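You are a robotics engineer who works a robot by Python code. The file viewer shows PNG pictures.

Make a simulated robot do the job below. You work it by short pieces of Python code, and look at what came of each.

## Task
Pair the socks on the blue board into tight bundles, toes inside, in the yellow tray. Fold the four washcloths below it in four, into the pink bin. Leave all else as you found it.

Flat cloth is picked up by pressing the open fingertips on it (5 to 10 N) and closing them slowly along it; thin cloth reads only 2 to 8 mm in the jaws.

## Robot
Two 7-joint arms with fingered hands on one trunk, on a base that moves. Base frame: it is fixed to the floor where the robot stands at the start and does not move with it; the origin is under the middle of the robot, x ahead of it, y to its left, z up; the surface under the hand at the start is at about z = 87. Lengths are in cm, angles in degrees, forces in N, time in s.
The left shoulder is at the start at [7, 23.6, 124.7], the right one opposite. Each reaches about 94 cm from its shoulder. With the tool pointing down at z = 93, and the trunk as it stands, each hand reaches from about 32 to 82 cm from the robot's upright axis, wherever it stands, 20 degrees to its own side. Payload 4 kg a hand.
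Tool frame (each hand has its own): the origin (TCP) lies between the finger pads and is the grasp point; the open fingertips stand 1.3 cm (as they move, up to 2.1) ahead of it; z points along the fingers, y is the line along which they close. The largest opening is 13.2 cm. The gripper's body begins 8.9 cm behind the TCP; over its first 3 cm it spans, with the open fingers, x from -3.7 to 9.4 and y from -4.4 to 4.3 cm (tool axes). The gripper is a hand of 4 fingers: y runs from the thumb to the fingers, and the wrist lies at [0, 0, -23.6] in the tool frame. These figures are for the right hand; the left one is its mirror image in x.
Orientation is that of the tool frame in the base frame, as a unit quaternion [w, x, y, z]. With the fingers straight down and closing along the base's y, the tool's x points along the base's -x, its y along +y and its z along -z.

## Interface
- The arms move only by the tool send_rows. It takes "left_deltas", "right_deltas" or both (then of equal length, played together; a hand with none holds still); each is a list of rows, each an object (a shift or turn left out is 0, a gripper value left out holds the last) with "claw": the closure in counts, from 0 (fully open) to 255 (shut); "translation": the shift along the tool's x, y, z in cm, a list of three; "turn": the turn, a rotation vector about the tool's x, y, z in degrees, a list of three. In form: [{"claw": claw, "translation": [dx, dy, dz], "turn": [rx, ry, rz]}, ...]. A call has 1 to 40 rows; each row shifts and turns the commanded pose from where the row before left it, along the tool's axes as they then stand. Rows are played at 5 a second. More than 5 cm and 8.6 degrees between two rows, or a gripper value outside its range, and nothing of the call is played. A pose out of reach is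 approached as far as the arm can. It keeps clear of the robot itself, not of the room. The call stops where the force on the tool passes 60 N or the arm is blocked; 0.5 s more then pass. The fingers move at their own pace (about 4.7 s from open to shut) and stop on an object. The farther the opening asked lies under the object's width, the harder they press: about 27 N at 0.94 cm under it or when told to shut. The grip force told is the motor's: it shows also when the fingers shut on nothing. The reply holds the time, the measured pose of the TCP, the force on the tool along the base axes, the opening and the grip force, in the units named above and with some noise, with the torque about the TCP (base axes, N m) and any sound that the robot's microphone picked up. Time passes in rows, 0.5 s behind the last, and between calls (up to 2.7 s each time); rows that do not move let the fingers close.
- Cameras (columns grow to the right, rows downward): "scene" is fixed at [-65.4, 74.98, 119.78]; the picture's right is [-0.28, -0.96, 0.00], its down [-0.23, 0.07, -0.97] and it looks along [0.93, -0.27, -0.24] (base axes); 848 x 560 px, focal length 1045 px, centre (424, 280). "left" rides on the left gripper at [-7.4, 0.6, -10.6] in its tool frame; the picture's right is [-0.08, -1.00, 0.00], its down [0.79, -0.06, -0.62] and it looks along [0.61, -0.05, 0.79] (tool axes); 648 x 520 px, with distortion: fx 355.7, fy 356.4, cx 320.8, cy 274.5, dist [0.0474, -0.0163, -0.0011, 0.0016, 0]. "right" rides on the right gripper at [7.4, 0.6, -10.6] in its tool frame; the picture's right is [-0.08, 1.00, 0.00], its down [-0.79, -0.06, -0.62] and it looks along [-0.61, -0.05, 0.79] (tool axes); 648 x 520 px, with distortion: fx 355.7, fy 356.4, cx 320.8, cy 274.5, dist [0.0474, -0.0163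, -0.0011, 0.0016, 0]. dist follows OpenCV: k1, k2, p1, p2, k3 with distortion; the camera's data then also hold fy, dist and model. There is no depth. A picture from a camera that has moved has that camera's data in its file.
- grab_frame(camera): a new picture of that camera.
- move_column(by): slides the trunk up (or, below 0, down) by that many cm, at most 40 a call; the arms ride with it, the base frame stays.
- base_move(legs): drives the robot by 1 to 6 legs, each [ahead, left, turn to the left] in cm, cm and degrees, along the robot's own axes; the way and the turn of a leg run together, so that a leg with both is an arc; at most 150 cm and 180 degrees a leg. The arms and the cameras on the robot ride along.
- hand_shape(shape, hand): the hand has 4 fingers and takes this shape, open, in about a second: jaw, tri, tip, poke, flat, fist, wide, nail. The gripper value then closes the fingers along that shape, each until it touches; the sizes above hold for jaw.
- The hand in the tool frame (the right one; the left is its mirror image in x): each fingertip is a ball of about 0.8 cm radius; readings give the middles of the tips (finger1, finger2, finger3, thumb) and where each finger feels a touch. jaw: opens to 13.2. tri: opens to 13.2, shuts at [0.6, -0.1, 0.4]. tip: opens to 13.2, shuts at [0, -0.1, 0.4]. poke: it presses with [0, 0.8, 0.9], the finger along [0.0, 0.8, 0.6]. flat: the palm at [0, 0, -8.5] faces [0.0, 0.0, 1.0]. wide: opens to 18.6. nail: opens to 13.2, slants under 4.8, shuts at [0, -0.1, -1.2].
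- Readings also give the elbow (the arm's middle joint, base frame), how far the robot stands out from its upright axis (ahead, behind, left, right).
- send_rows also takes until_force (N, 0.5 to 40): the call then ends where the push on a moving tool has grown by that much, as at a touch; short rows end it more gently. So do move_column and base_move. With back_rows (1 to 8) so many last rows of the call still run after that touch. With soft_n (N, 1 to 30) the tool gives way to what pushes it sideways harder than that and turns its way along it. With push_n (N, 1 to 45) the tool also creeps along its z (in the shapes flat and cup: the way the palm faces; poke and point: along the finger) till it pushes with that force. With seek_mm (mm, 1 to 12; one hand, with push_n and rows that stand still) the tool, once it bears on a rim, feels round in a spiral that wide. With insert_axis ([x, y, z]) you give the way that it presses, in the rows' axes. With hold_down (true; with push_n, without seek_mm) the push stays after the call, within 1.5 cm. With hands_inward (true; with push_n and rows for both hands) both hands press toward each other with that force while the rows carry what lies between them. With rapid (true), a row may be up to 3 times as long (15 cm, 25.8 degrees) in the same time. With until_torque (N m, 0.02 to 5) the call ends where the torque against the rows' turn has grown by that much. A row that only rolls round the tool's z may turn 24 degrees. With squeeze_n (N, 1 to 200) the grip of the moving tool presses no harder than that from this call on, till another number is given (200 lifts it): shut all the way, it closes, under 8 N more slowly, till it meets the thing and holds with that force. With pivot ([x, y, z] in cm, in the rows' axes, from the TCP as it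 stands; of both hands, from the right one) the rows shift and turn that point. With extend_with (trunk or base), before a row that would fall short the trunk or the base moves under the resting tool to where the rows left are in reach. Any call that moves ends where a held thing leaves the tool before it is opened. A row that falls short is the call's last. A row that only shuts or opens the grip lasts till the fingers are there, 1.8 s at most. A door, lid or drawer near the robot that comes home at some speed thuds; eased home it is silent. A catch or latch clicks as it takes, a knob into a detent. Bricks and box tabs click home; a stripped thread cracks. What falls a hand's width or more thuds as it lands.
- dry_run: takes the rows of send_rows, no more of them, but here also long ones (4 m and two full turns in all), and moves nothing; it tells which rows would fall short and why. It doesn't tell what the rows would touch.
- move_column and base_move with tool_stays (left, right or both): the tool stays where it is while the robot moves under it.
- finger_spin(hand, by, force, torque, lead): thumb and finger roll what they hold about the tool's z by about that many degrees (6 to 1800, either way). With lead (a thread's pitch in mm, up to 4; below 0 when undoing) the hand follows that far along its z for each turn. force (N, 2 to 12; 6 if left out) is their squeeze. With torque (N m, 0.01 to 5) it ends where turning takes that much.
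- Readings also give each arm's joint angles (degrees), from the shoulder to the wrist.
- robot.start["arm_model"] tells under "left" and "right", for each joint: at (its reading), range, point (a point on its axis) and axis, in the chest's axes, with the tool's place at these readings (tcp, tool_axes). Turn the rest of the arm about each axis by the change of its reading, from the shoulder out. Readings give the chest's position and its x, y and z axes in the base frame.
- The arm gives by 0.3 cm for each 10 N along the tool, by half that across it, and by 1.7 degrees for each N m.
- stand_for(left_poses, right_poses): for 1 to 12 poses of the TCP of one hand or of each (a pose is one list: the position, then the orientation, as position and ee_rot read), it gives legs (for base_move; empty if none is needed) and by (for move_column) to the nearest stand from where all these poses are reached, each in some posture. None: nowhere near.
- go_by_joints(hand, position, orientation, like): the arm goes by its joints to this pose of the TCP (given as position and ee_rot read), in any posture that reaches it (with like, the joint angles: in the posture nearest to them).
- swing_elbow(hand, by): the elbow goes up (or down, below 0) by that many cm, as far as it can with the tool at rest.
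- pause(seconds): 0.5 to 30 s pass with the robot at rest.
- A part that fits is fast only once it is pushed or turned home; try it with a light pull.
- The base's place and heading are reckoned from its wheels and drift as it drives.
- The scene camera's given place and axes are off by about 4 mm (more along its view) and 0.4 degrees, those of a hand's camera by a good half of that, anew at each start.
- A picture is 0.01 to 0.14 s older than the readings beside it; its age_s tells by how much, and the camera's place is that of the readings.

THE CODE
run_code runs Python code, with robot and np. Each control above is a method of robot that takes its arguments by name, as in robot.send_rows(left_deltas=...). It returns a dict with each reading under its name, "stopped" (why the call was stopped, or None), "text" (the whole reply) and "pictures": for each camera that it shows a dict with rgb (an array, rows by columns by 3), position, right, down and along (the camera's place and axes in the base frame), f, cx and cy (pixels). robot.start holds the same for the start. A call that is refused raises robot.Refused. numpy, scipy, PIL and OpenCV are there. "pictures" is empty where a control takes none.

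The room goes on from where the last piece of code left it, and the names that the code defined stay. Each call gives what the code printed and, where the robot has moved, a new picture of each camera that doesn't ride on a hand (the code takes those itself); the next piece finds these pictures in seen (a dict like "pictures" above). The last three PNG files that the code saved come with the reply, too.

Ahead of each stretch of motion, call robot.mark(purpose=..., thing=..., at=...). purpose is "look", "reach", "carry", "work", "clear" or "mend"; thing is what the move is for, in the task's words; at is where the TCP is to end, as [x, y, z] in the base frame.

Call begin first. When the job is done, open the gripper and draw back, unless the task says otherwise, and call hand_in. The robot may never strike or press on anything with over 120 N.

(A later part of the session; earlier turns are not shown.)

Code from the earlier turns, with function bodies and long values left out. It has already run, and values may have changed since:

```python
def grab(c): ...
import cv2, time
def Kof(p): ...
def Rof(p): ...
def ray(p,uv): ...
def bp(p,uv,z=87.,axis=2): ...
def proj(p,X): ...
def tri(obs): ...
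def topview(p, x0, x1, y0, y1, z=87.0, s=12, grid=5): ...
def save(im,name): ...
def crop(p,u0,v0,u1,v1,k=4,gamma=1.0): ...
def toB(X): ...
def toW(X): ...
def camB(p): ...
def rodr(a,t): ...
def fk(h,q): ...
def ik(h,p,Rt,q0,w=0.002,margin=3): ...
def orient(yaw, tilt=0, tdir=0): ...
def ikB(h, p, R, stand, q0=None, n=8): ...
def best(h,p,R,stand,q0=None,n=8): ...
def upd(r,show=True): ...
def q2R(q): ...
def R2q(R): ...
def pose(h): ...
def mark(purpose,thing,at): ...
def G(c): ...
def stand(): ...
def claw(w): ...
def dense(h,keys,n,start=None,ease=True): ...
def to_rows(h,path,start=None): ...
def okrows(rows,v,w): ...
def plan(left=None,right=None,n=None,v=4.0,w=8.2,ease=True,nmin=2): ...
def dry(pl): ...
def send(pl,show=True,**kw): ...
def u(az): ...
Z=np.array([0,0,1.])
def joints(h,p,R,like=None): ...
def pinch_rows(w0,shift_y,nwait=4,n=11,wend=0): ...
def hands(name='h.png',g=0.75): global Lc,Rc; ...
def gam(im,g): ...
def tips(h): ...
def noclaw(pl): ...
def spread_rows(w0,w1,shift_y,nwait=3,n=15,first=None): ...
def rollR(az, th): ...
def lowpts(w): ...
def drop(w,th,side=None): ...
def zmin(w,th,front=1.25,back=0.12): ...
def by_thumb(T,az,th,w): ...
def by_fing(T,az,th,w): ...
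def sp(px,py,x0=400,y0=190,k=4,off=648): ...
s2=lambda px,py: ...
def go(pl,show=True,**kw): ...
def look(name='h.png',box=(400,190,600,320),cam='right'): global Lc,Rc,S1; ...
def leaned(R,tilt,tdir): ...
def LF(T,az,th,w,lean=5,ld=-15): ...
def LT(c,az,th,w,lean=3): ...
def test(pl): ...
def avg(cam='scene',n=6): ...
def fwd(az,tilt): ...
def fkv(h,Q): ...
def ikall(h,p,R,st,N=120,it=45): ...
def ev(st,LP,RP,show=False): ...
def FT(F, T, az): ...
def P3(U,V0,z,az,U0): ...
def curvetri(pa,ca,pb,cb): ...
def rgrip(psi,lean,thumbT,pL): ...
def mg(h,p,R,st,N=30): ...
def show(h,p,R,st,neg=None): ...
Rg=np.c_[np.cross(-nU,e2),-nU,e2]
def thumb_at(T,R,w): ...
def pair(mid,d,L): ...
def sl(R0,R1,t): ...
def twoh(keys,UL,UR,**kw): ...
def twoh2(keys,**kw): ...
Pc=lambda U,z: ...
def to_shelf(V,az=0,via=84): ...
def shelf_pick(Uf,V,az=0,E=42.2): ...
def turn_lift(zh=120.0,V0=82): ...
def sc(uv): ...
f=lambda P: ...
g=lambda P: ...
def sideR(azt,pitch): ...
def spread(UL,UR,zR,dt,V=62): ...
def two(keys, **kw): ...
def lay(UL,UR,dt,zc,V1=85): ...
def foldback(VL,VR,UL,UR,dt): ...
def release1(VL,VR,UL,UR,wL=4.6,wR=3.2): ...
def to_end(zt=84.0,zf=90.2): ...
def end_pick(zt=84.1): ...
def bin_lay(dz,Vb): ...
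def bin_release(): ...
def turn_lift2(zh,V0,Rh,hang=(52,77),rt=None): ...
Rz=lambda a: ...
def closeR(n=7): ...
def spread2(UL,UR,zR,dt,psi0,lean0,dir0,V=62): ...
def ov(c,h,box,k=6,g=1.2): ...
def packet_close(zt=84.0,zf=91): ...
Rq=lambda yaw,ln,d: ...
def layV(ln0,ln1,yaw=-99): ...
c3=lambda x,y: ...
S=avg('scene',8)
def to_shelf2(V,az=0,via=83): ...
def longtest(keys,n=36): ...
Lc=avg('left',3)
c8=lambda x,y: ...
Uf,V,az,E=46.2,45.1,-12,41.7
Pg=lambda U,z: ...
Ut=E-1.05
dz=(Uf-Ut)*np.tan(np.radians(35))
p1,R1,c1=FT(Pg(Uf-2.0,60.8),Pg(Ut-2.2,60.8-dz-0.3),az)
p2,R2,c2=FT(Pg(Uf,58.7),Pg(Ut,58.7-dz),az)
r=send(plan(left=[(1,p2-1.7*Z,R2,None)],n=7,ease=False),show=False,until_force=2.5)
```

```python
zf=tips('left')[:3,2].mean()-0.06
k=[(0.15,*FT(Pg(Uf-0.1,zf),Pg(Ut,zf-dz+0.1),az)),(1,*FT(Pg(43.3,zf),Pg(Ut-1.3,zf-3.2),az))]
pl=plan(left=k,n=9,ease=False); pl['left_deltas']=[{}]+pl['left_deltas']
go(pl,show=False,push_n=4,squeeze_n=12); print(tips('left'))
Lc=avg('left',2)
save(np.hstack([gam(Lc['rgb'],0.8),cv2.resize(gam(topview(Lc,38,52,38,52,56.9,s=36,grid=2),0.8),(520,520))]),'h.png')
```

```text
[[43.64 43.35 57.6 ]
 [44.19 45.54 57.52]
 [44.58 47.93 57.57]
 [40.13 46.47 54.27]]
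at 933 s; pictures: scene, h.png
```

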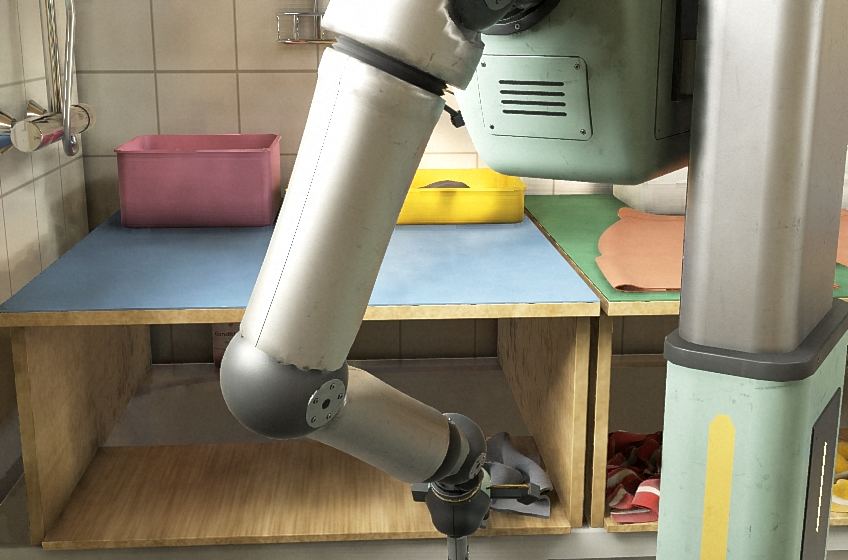

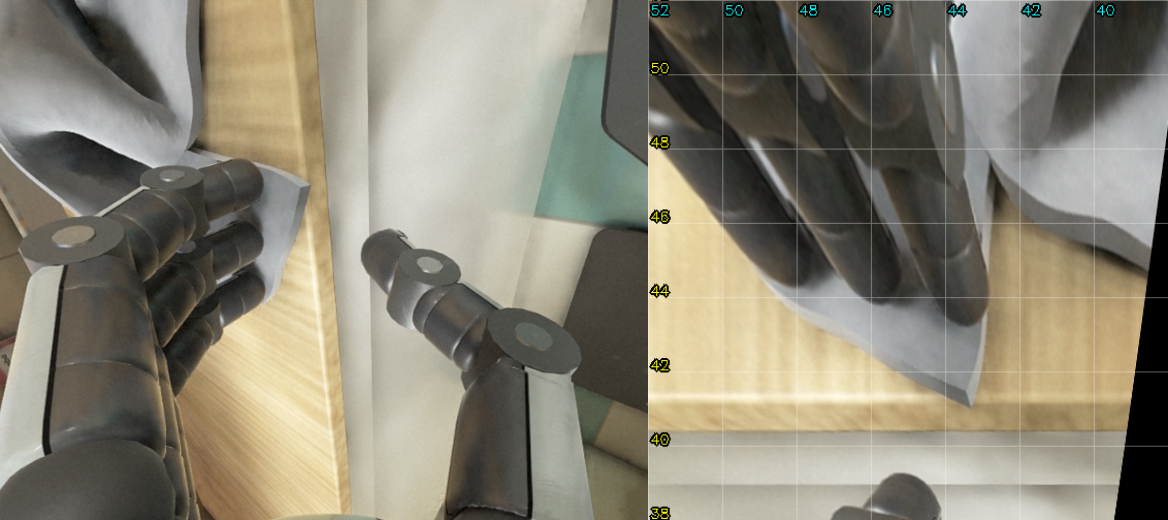

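```python
Uf,V=45.8,45.5
Pg=lambda U,z:P3(U,V,z,az,Uf)
dz=(Uf-Ut)*np.tan(np.radians(35))
p2,R2,c2=FT(Pg(Uf,58.5),Pg(Ut,58.5-dz),az)
pa,Ra_,ca=FT(Pg(44.2,58.6),Pg(Ut-0.5,58.6-3.3),az)
go(plan(left=[(0.45,pa,Ra_,ca),(1,p2,R2,c2)],v=2,w=4,nmin=5),show=False,squeeze_n=12)
r=send(plan(left=[(1,p2-1.5*Z,R2,None)],n=6,ease=False),show=False,until_force=2.5)
zf=tips('left')[:3,2].mean()-0.06; print(r['stopped'],tips('left'))
if r['stopped'] and zf<58.2:
    k=[]
    for s,U_,zt in [(0.12,Uf-0.1,zf-dz+0.2),(0.5,(Uf+42.7)/2,zf-2.45),(0.85,E+0.9,zf-2.35),(1,E+0.2,zf-2.3)]:
        k.append((s,*FT(Pg(U_,zf),Pg(Ut,zt),az)))
    pl=plan(left=k,n=14,ease=False); pl['left_deltas']=[{}]+pl['left_deltas']
    go(pl,show=False,push_n=4,squeeze_n=8); print(tips('left'))
Lc=avg('left',2)
save(crop(Lc,160,100,520,420,k=3,gamma=0.8),'h.png')
```

```text
stopped in row 5 (left hand): the force on the tool changed by as much as was asked; the commanded pose now lies on the row's line, as far along as the tool got [[45.1  43.32 57.79]
 [45.72 45.47 57.63]
 [46.24 47.8  57.82]
 [40.56 46.53 54.11]]
[[41.37 43.94 57.48]
 [41.92 46.22 57.75]
 [42.35 48.44 57.7 ]
 [40.63 46.5  55.68]]
at 940 s; pictures: scene, h.png
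```

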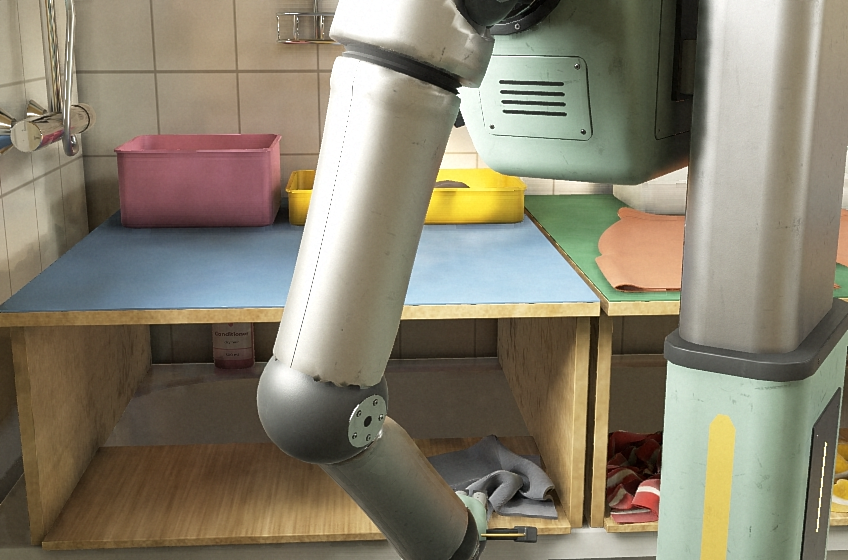

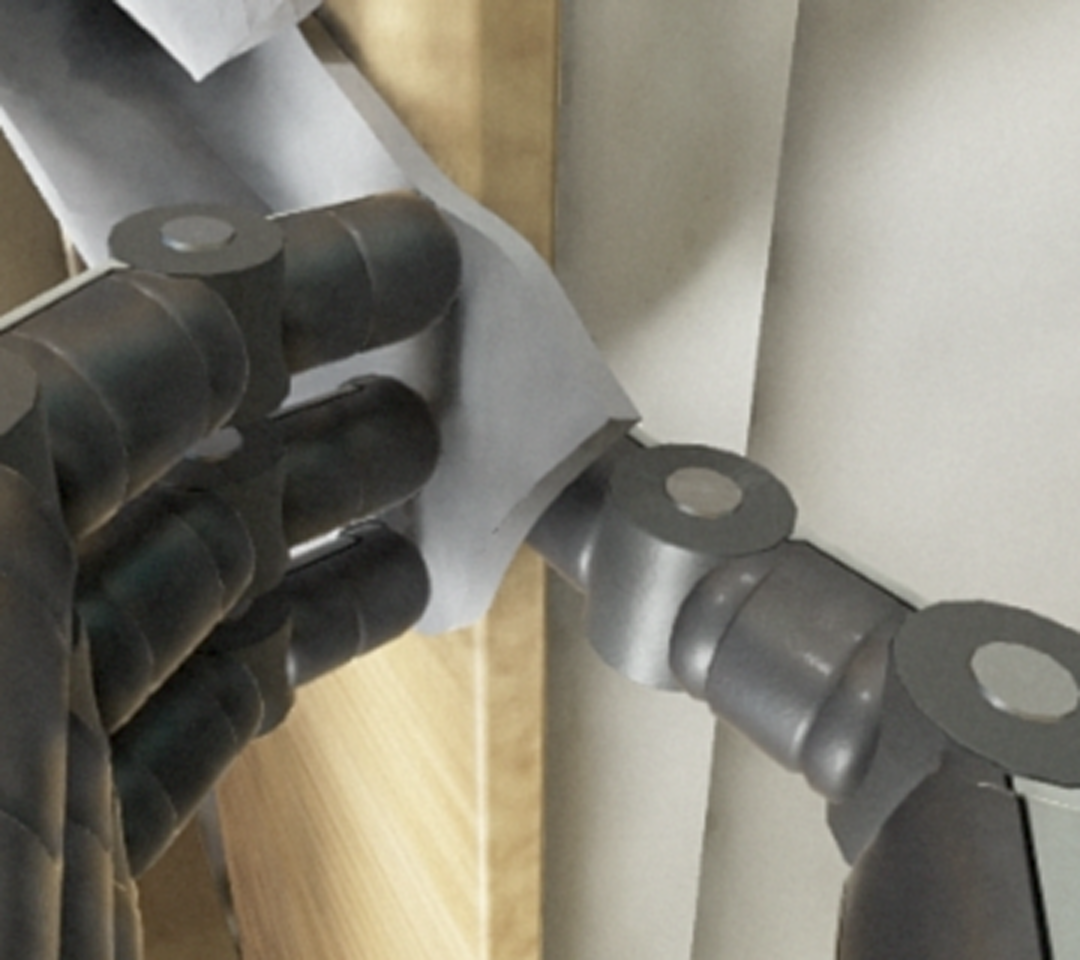

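```python
p,R=pose('left')
k=[(0.5,p+np.array([-0.05,0,0.3]),R,claw(0.2)),(1,p+np.array([-0.4,0.05,0.55]),R,255)]
pl=plan(left=k,n=5,ease=False); pl['left_deltas']+=[{}]*2
go(pl,squeeze_n=8);print(tips('left'))
Lc=avg('left',2)
save(ov(Lc,'left',(230,130,410,330),k=5,g=0.8),'h.png')
```

```text
t=941.5 stopped=None
 left: p=[40.59 46.56 57.09] z=[ 0.89 -0.19 -0.42] y=[ 0.41 -0.09  0.91] F=[0.08 0.12 2.  ] w=0.71 g=6.2 q=[ 12.  18. -97.  69.  23.   7.  26.] el=[-4. 63. 91.]
 right: p=[ 62.25  57.39 101.03] z=[ 0.05  0.57 -0.82] y=[-0.94 -0.26 -0.24] F=[-0.61 -2.38  0.3 ] w=3.94 g=0.0 q=[ 111.   80. -107.  137.  -58.  -10.   -0.] el=[ 69.  12. 127.]
 extra {'left_mean force': [0.15, 0.06, 2.07], 'right_mean force': [-1.19, -2.15, 0.25], "left joints allow a turn about the tool's z of": [230.0, -210.0]}
[[40.78 44.13 57.64]
 [41.45 46.33 57.86]
 [41.8  48.7  57.74]
 [40.41 46.67 56.18]]
at 942 s; pictures: scene, h.png
```

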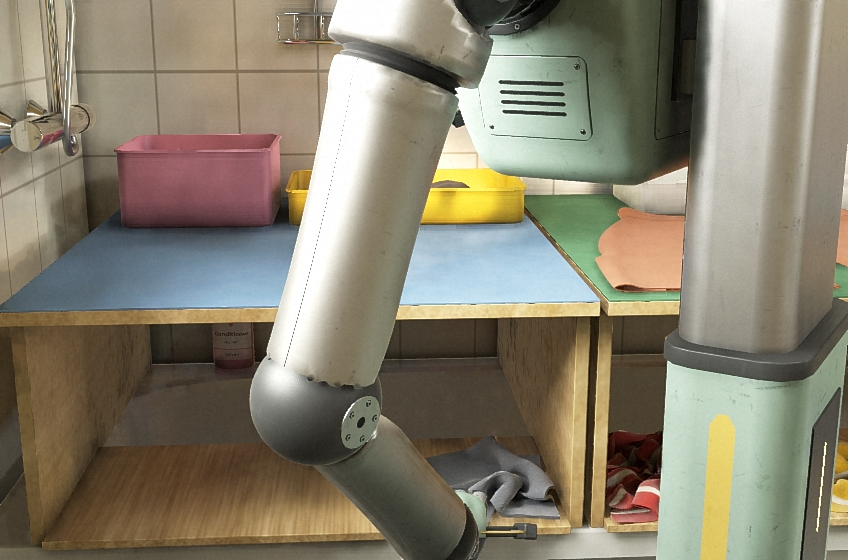

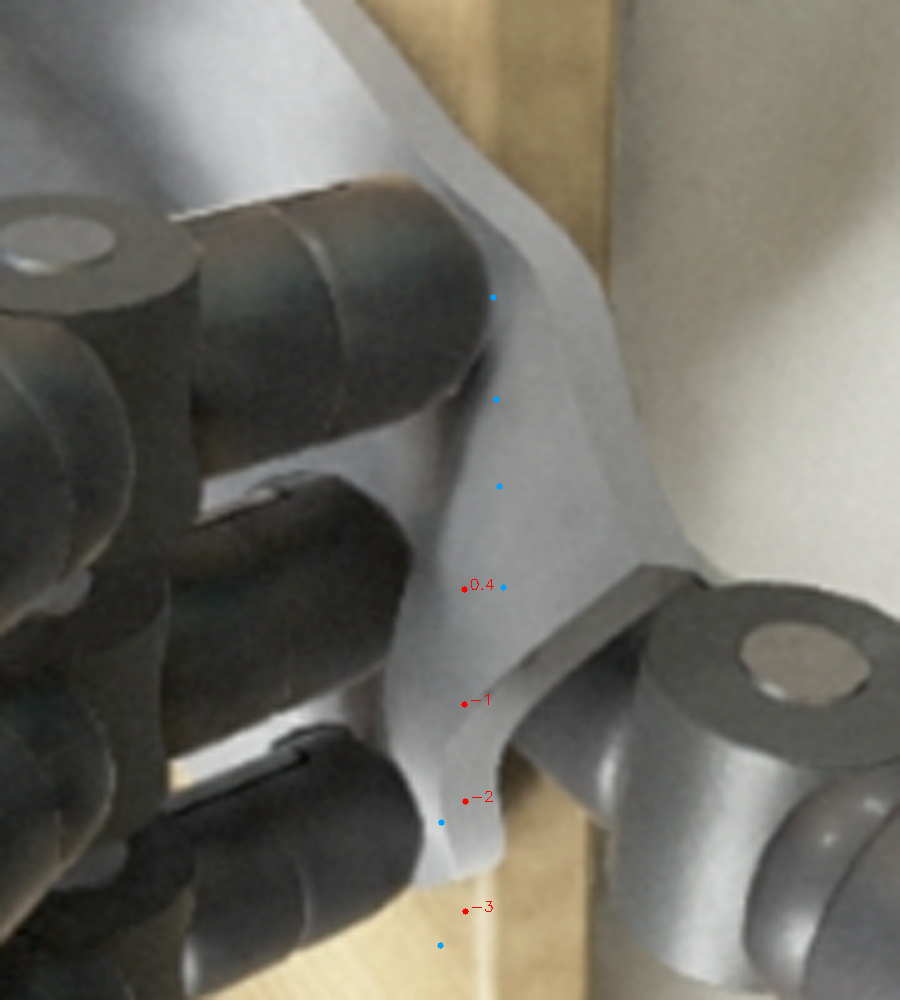

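```python
mark('carry','grey washcloth up to the board',[52,77,121])
pl=plan(left=[(0.09,[40.1,46.9,58.3],fwd(-11,63),None),(0.25,[38.3,49.5,63.3],fwd(-6,54),None),(0.6,[33.8,63,73.5],fwd(2,44),None),(1,[32,81,80.5],fwd(5,40),None)],v=2.5,w=5)
print(len(pl['left_deltas']),test(pl))
go(pl)
look('h.png',(90,330,570,560),'left')
```

```text
29 (True, 'every row is in reach')
t=948.3 stopped=None
 left: p=[31.95 80.94 80.4 ] z=[ 0.65  0.05 -0.76] y=[0.76 0.07 0.65] F=[-0.34  0.13  0.8 ] w=0.12 g=7.9 q=[ 43.  60. -74. 118. -31. -24.  70.] el=[-16.  81. 111.]
 right: p=[ 62.2   57.44 101.03] z=[ 0.05  0.57 -0.82] y=[-0.94 -0.26 -0.24] F=[-0.79 -2.52  0.1 ] w=3.94 g=0.1 q=[ 111.   80. -107.  137.  -58.  -10.   -0.] el=[ 69.  12. 127.]
 extra {"left joints allow a turn about the tool's z of": [250.0, -110.0]}
at 949 s; pictures: scene, h.png
```

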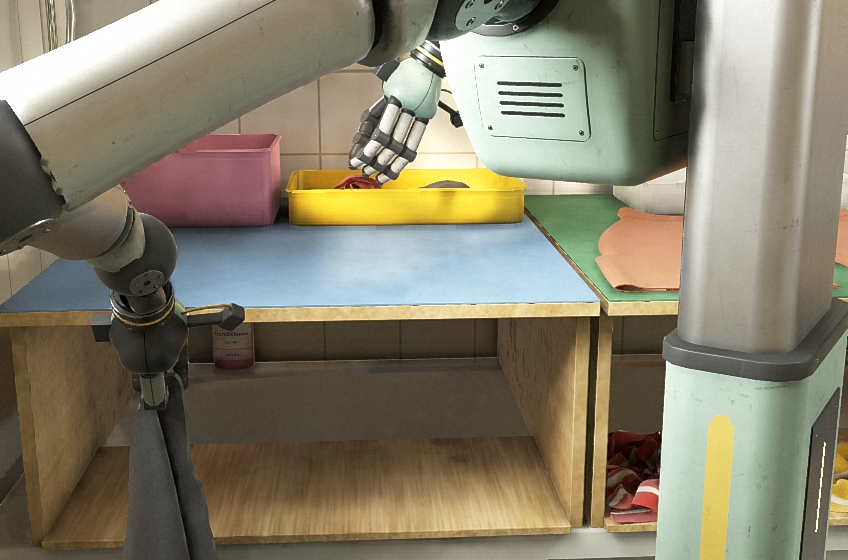

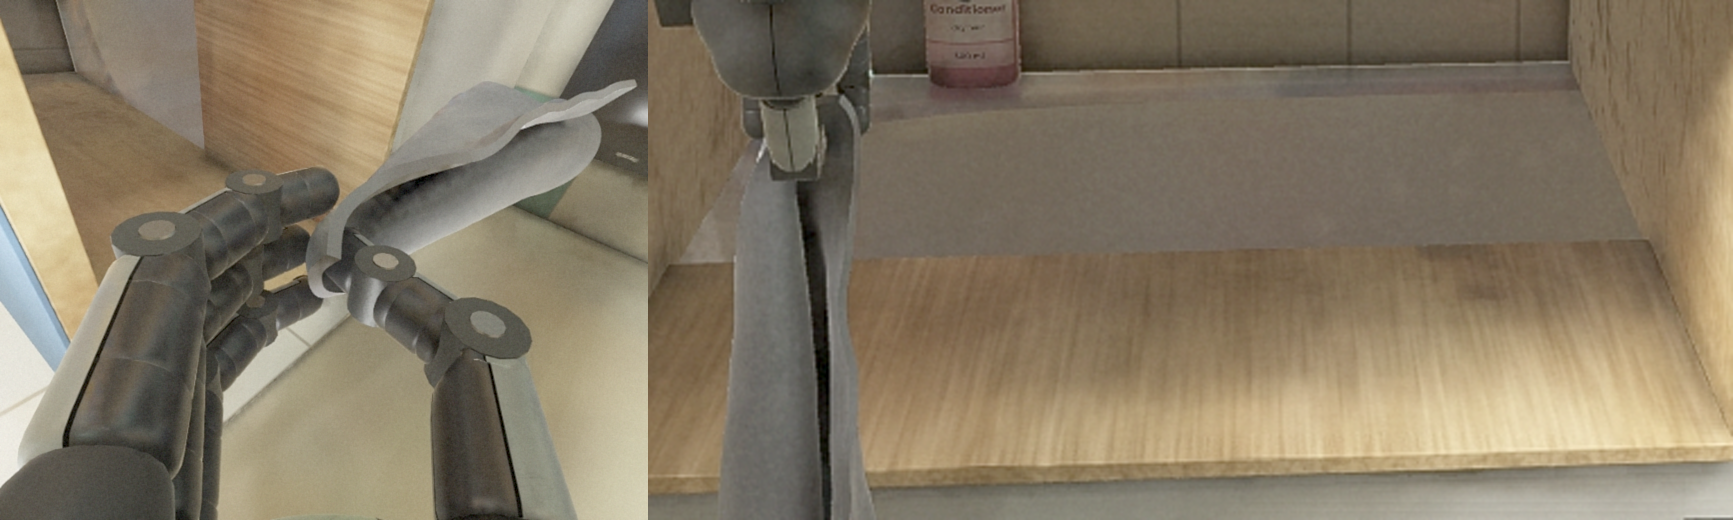

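```python
r=upd(robot.move_column(by=18.5),False);print(r['stopped'],stand())
Lc=avg('left',3);S=avg('scene',6)
save(np.hstack([crop(Lc,290,40,648,330,k=3,gamma=0.8),cv2.resize(crop(S,90,210,250,530,k=3,gamma=0.55),(435,870))]),'h.png')
```

```text
None (np.float64(13.508090585174203), np.float64(33.26048689876214), np.float64(53.800000000000004), 142.97)
at 956 s; pictures: scene, h.png
```

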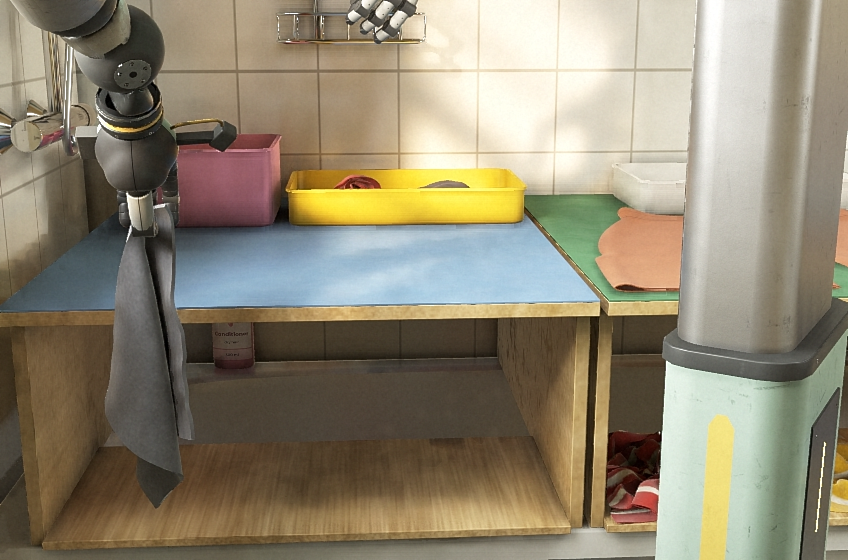

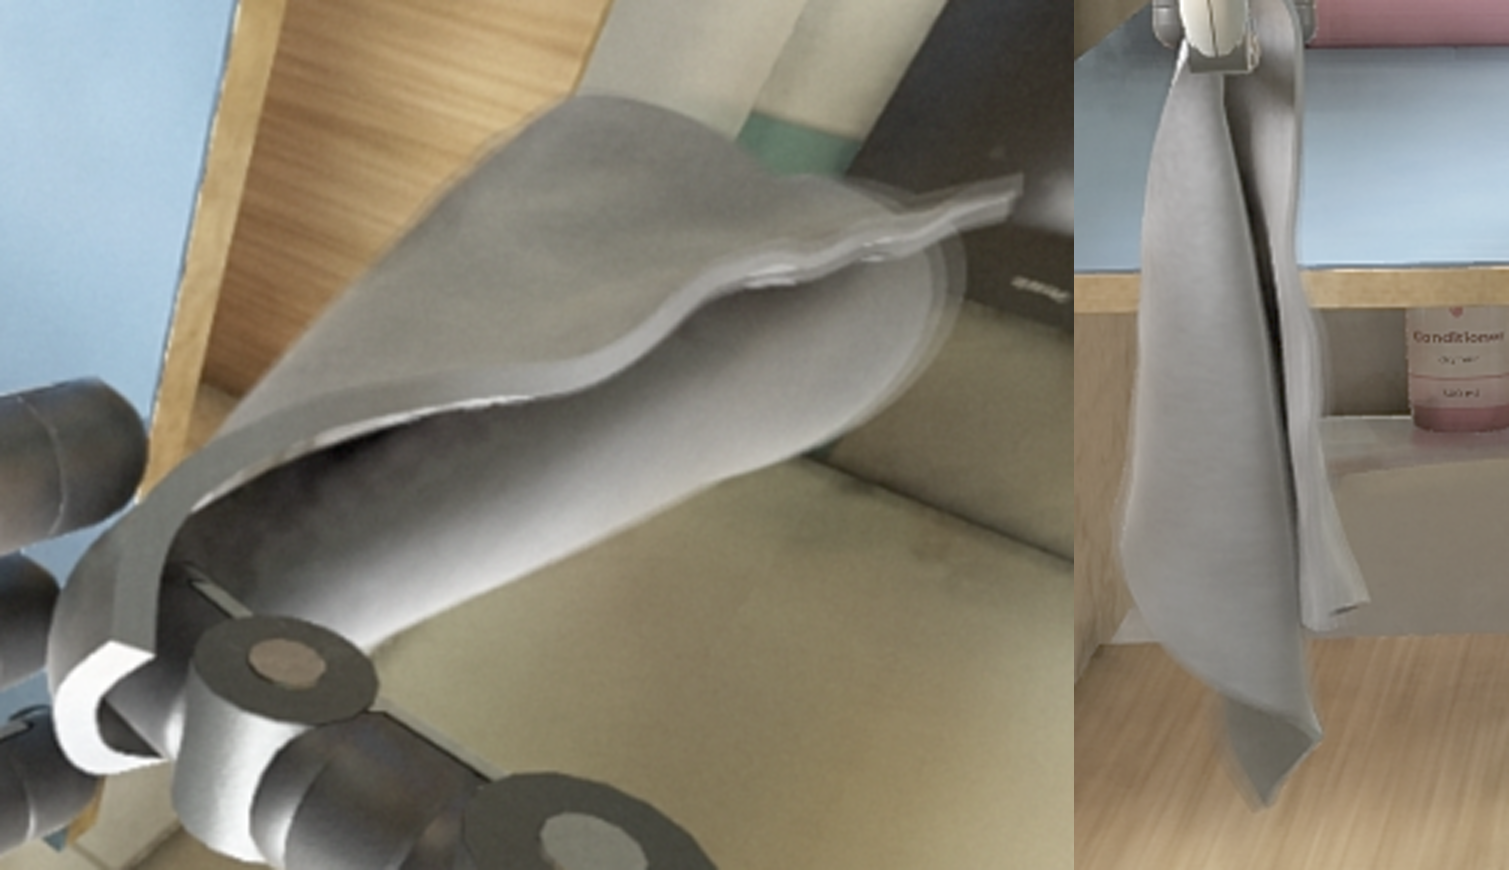

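```python
def turn_lift3(zh,V0,Rh,hang=(52,77)):
    return plan(left=[(0.3,[31,V0,110],leaned(orient(-58),22,0),None),(0.62,[35.5,(V0+77)/2,zh],leaned(orient(-130),32,10),None),(1,[*hang,zh],Rh,None)],
        right=[(0.5,[62,57,108],leaned(orient(190),45,88),None),(1,[57,57.5,102.5],Rg,claw(4))],v=3,w=8.4,ease=False)
for ln,d in [(60,0),(55,0),(60,10),(50,0)]:
    pl=turn_lift3(121.5,81,leaned(orient(150),ln,d));print(ln,d,len(pl['left_deltas']),test(pl))
```

```text
60 0 28 (True, 'every row is in reach')
55 0 28 (True, 'every row is in reach')
60 10 28 (True, 'every row is in reach')
50 0 28 (True, 'every row is in reach')
at 959 s; pictures: scene
```

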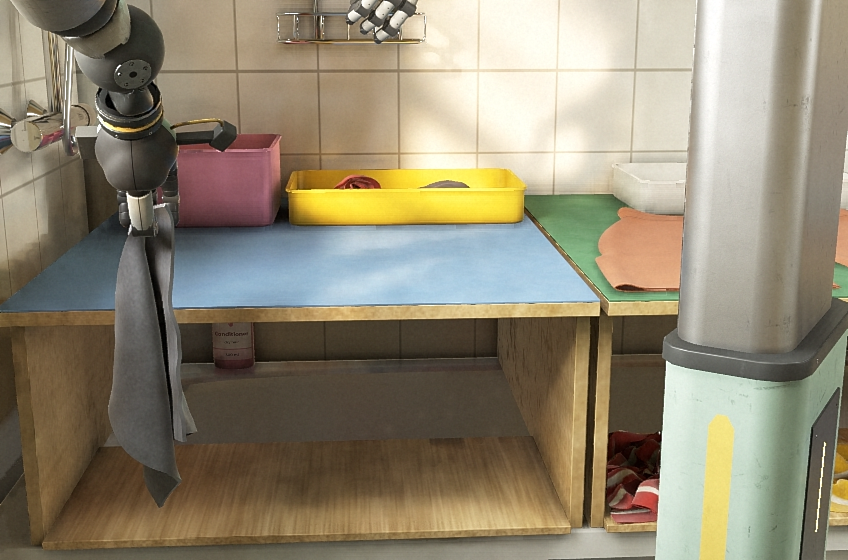

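```python
go(turn_lift3(121.5,81,leaned(orient(150),58,8)))
upd(robot.pause(seconds=1.0),False)
S=avg('scene',3);Rc=G('right');Lc=G('left')
save(np.hstack([gam(Lc['rgb'],0.7),gam(Rc['rgb'],0.7)[::-1,::-1]]),'h.png')
save(crop(S,100,0,420,300,k=3,gamma=0.6),'s.png')
```

```text
t=965.4 stopped=None
 left: p=[ 52.07  77.01 121.38] z=[ 0.84  0.12 -0.53] y=[-0.5   0.55 -0.67] F=[-0.06  0.29  0.6 ] w=0.09 g=7.9 q=[  83.   38.  -90.  119.  -33.  -34. -114.] el=[  0.  87. 139.]
 right: p=[ 57.08  57.47 102.52] z=[ 0.    0.88 -0.48] y=[-1. -0. -0.] F=[-0.96 -2.66  0.9 ] w=3.94 g=0.1 q=[  59.   78. -121.  126.   27.  -13.  -36.] el=[ 68.  12. 137.]
 extra {"left joints allow a turn about the tool's z of": [80.0, -320.0], "right joints allow a turn about the tool's z of": [200.0, -140.0]}
at 967 s; pictures: scene, h.png, s.png
```

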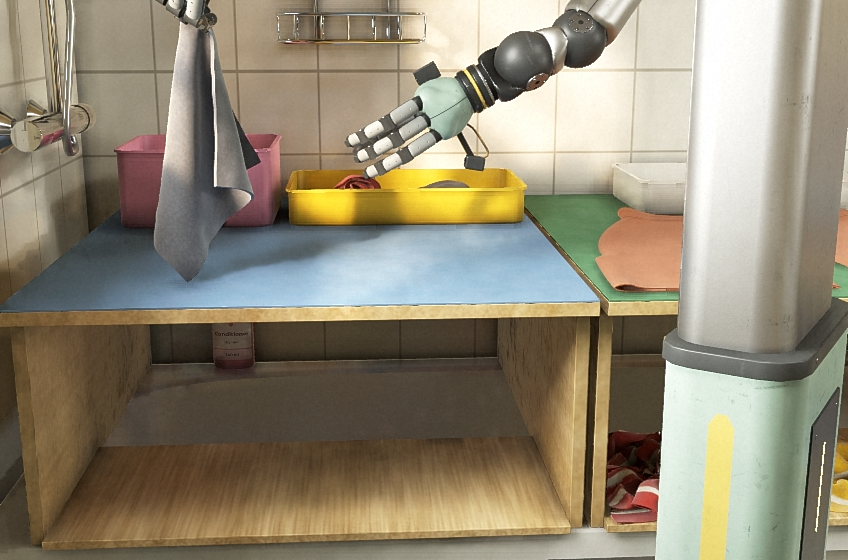

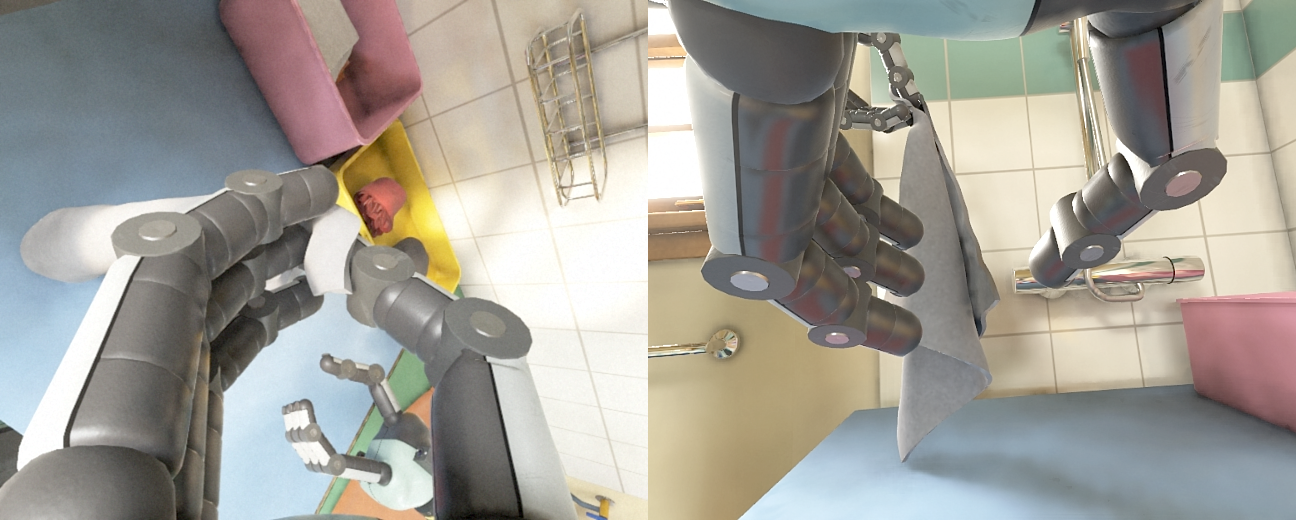

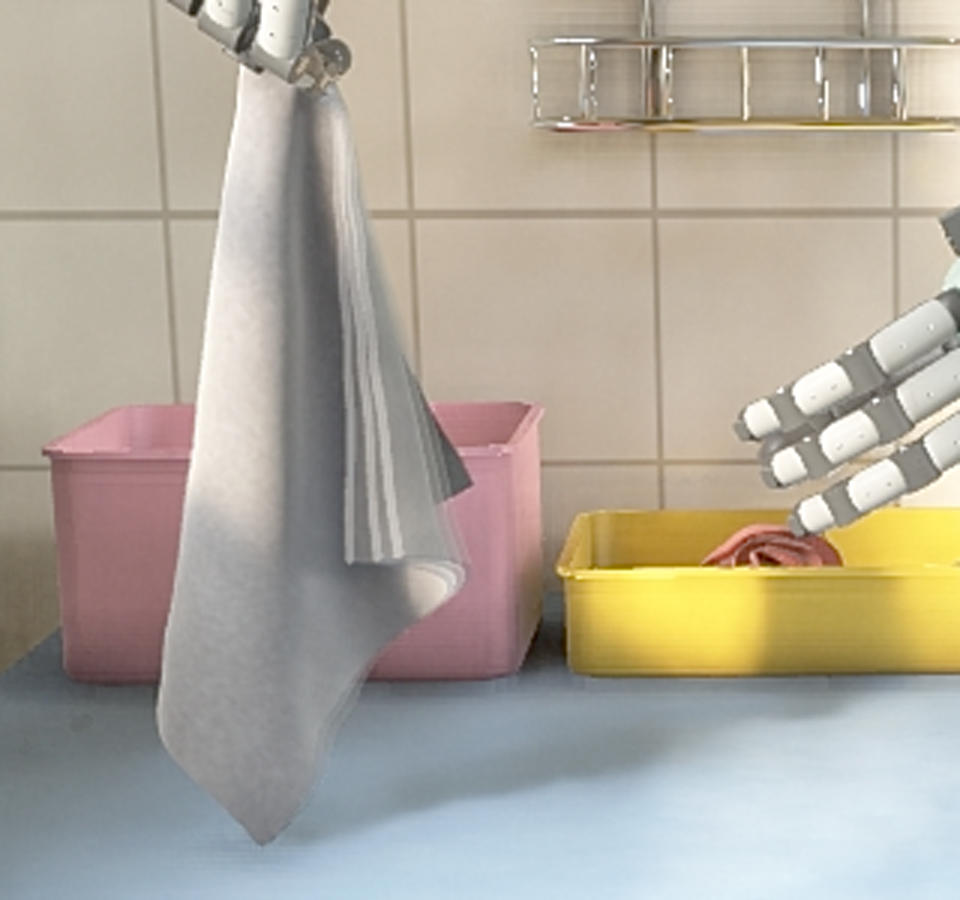

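```python
upd(robot.pause(seconds=1.5),False)
S=G('scene');Rc=G('right');S2=G('scene')
save(np.hstack([crop(Rc,270,40,450,440,k=2.5,gamma=0.7)[::-1,::-1],cv2.resize(crop(S,130,0,310,300,k=3.333,gamma=0.6),(600,1000)),cv2.resize(crop(S2,130,0,310,300,k=3.333,gamma=0.6),(600,1000))]),'h.png')
```

```text
at 971 s; pictures: scene, h.png
```

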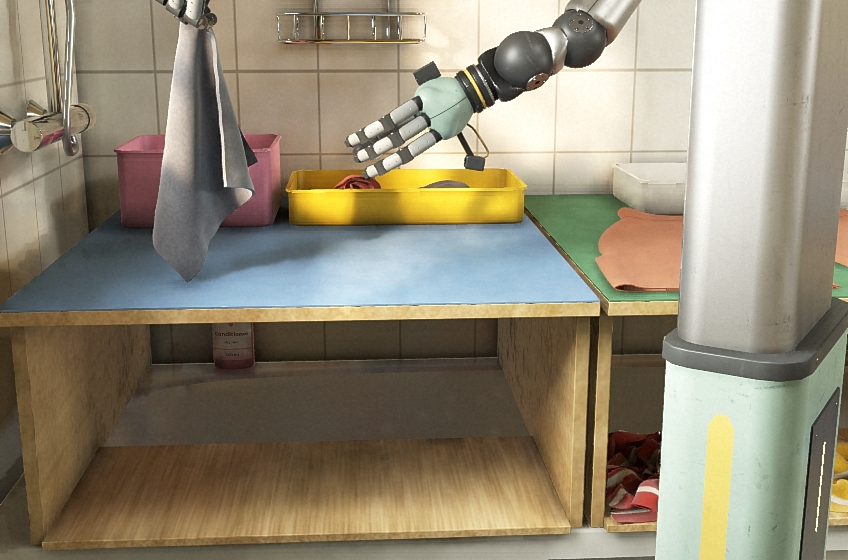

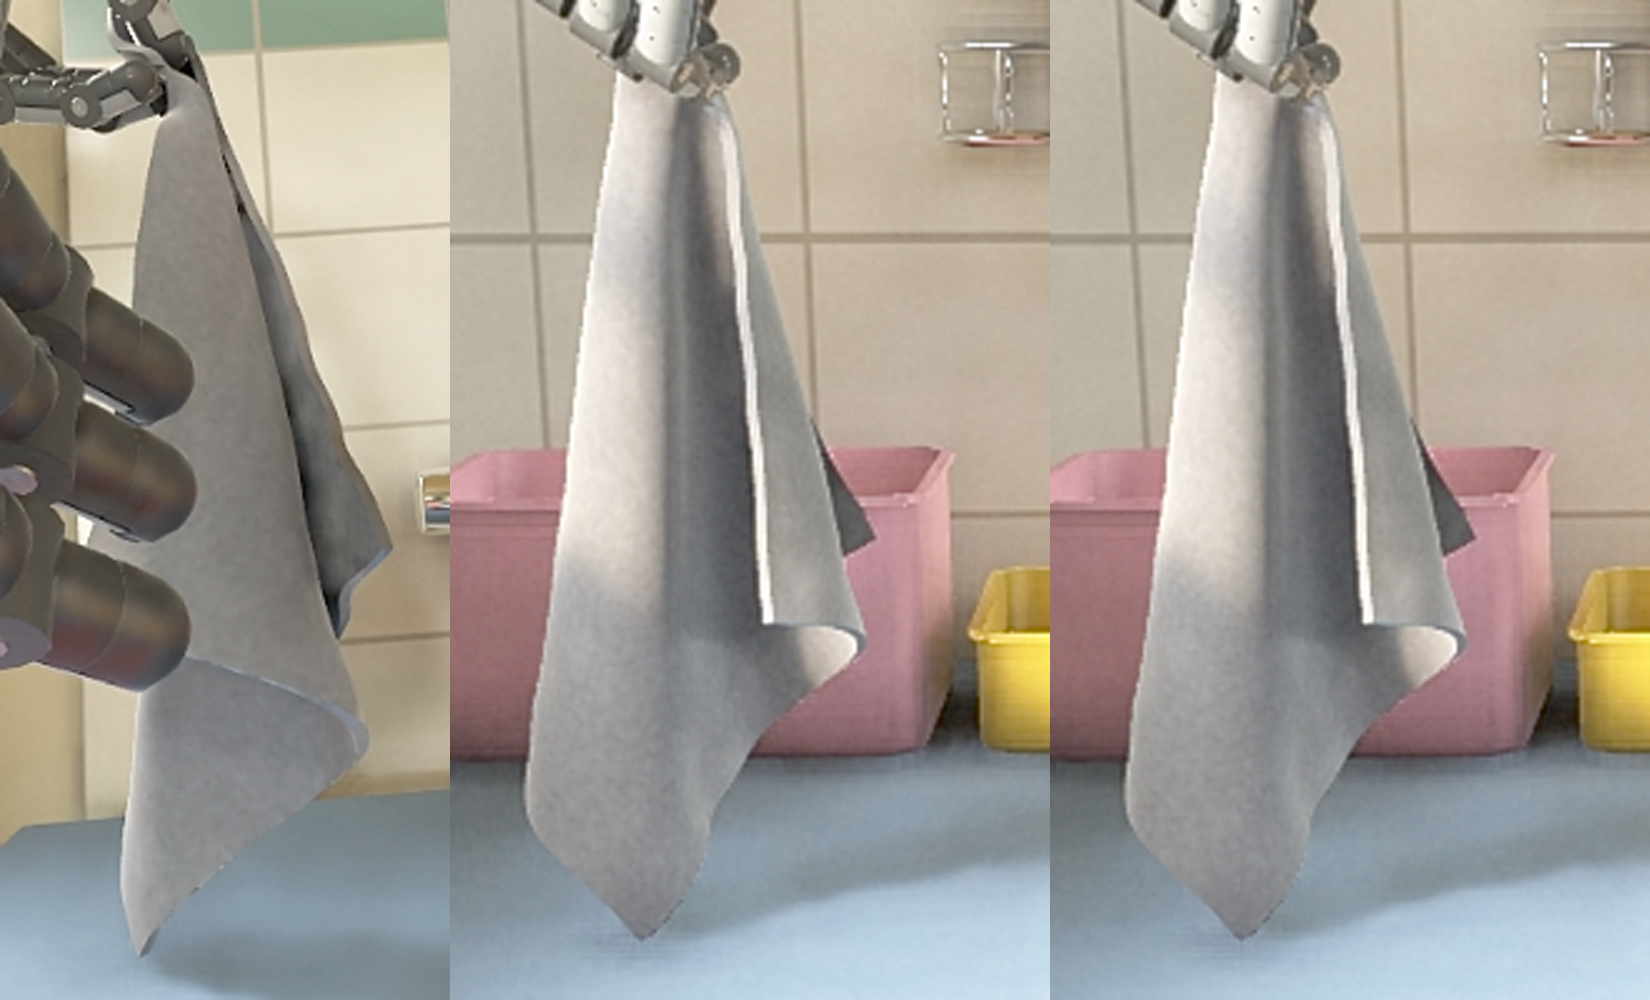

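```python
pL,RL=pose('left')
mark('reach','second corner of the grey washcloth',[52.5,73,100.5])
pl=plan(left=[(1,pL+np.array([0,0,0.3]),Rz(62)@RL,None)],right=[(1,[46.5,65.5,102.5],sideR(50,18),claw(3.4))],v=2,w=5)
print(len(pl['left_deltas']),test(pl))
go(pl)
upd(robot.pause(seconds=1.5),False)
S=G('scene');Rc=G('right')
save(np.hstack([gam(Rc['rgb'],0.7)[::-1,::-1],cv2.resize(crop(S,130,0,430,300,k=2,gamma=0.6),(520,520))]),'h.png')
```

```text
17 (True, 'every row is in reach')
t=974.5 stopped=None
 left: p=[ 52.04  76.96 121.7 ] z=[ 0.33  0.78 -0.53] y=[-0.73 -0.15 -0.67] F=[-0.01  0.51  0.2 ] w=0.09 g=7.2 q=[ 120.  -21. -121.   99.  -84.  -22.    6.] el=[ 27.  67. 157.]
 right: p=[ 46.45  65.53 102.62] z=[ 0.61  0.73 -0.31] y=[-0.77  0.64  0.  ] F=[-1.27 -4.57 -0.1 ] w=3.38 g=0.1 q=[  3.  21. -77. 115.  84. -26. -94.] el=[ 45.  21. 110.]
 extra {"left joints allow a turn about the tool's z of": [0.0, -160.0], "right joints allow a turn about the tool's z of": [280.0, -70.0]}
at 976 s; pictures: scene, h.png
```

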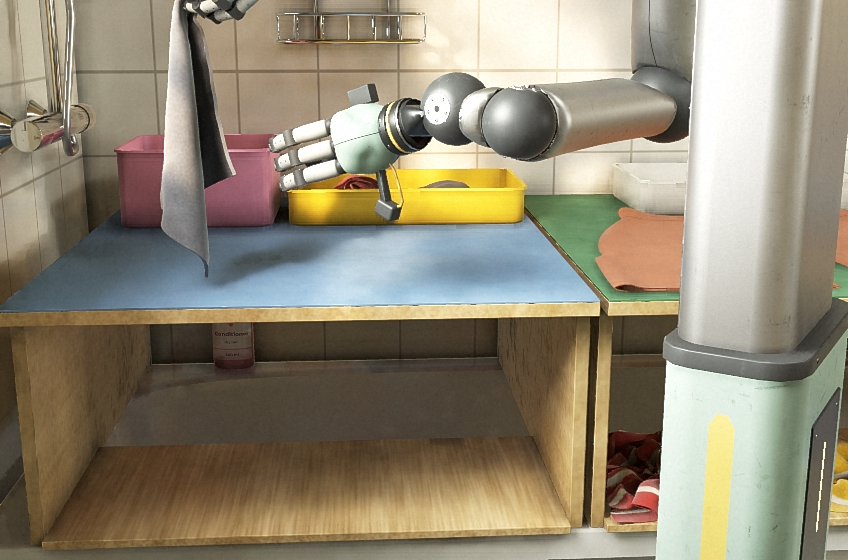

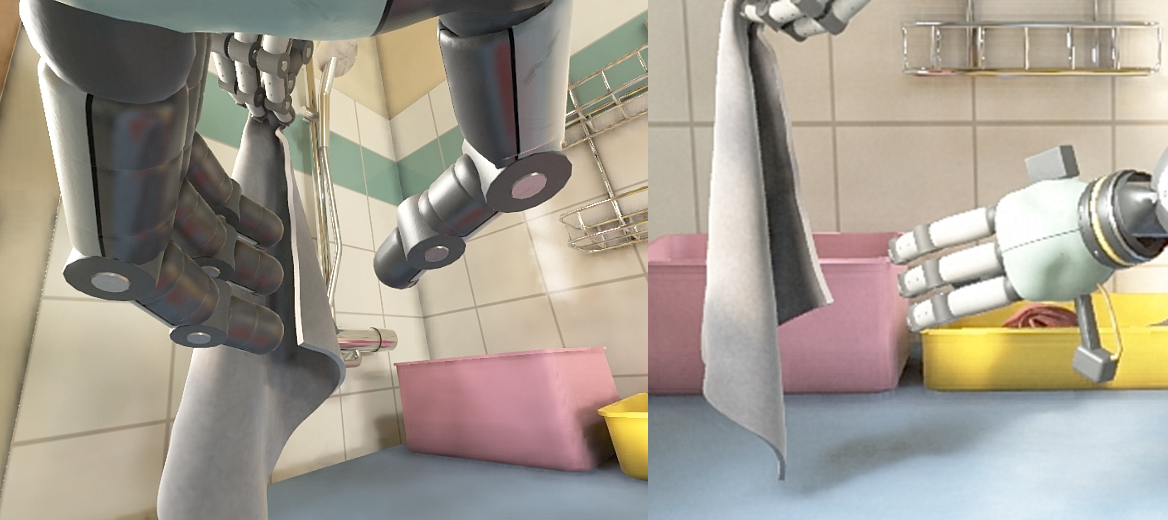

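```python
S=G('scene');Rc=G('right')
save(np.hstack([crop(Rc,280,110,400,330,k=4.5,gamma=0.7)[::-1,::-1],cv2.resize(crop(S,180,90,260,200,k=9,gamma=0.6),(720,990))]),'h.png')
Dc,e=tri([(Rc,(348,174)),(S,sc((235,174)))]);print(Dc,e,np.linalg.norm(Dc-pose('left')[0]))
```

```text
[ 51.43  73.61 100.66] [5.8335294910539826e-05, 5.8335294888372736e-05] 21.310595943954617
at 976 s; pictures: h.png
```

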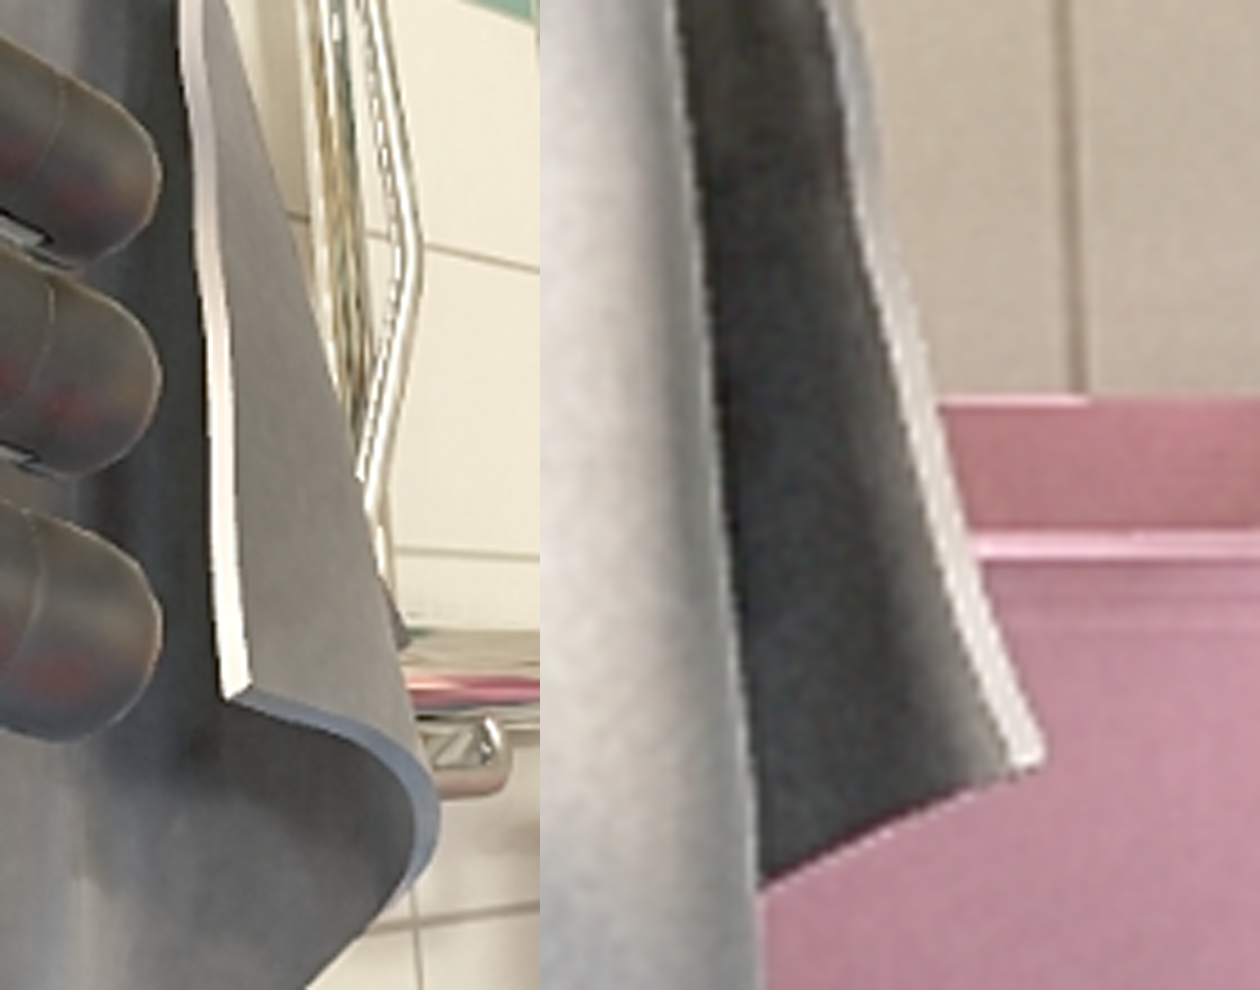

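```python
Dc,e=tri([(Rc,(347.3,176)),(S,sc((234.2,174.7)))]);print(Dc,e)
up=curvetri(S,[sc(x) for x in [(230.5,165),(227.2,155.6),(221.7,134.4)]],Rc,[(347.3,176),(350.4,223),(353.6,274),(357,320)])
lo=curvetri(S,[sc(x) for x in [(229.5,176.8),(225.6,178.6),(214.4,183.7),(205,188.3)]],Rc,[(347.3,176),(328.7,168.7),(310.9,158.7),(305.3,145.3),(310,131)])
print(up,lo)
```

```text
[ 51.51  73.69 100.67] [0.1124796072508885, 0.11247960725088466]
[[ 51.91  74.17 101.73   0.09]
 [ 52.17  74.56 102.88   0.42]
 [ 52.61  75.17 105.48   0.33]] [[55.37 74.75 99.73  0.18]
 [56.12 75.34 99.39  0.09]
 [57.66 77.   98.5   0.15]
 [58.54 78.37 97.77  2.44]]
at 976 s; pictures: none, as the robot has not moved
```

```python
e1=np.array([0.27,0.36,0.89]);e2=np.array([0.92,0.32,-0.23])
for azr in (42,46,50):
    Ra=sideR(azr,20)
    G0=Dc+2.0*e1+2.2*e2-0.3*Ra[:,2]
    pre=G0-4.8*(np.cos(np.radians(15))*u(30)-np.sin(np.radians(15))*Z)
    pl=plan(right=[(0.58,pre,Ra,claw(3.7)),(1,G0,Ra,None)],v=1.6,w=4)
    ok,t=test(pl);print(azr,G0,len(pl['right_deltas']),ok,t)
    if ok: break
go(pl)
S=G('scene');Rc=G('right')
print(np.round(proj(Rc,Dc)))
save(np.hstack([gam(Rc['rgb'],0.7)[::-1,::-1],cv2.resize(crop(S,150,80,330,260,k=3,gamma=0.6),(520,520))]),'h.png')
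```

```text
42 [ 53.87  74.93 102.05] 11 True every row is in reach
t=978.8 stopped=None
 left: p=[ 52.08  76.97 121.7 ] z=[ 0.33  0.78 -0.53] y=[-0.73 -0.15 -0.66] F=[-0.22  0.57  0.4 ] w=0.09 g=8.1 q=[ 120.  -20. -121.   99.  -84.  -22.    6.] el=[ 27.  67. 157.]
 right: p=[ 53.85  74.97 101.93] z=[ 0.7   0.63 -0.35] y=[-0.67  0.74 -0.  ] F=[-1.21 -4.35 -0.2 ] w=3.53 g=0.0 q=[  1.   3. -50. 100.  64. -27. -97.] el=[ 38.  28. 108.]
 extra {"right joints allow a turn about the tool's z of": [80.0, -80.0]}
[338. 231.]
at 979 s; pictures: scene, h.png
```

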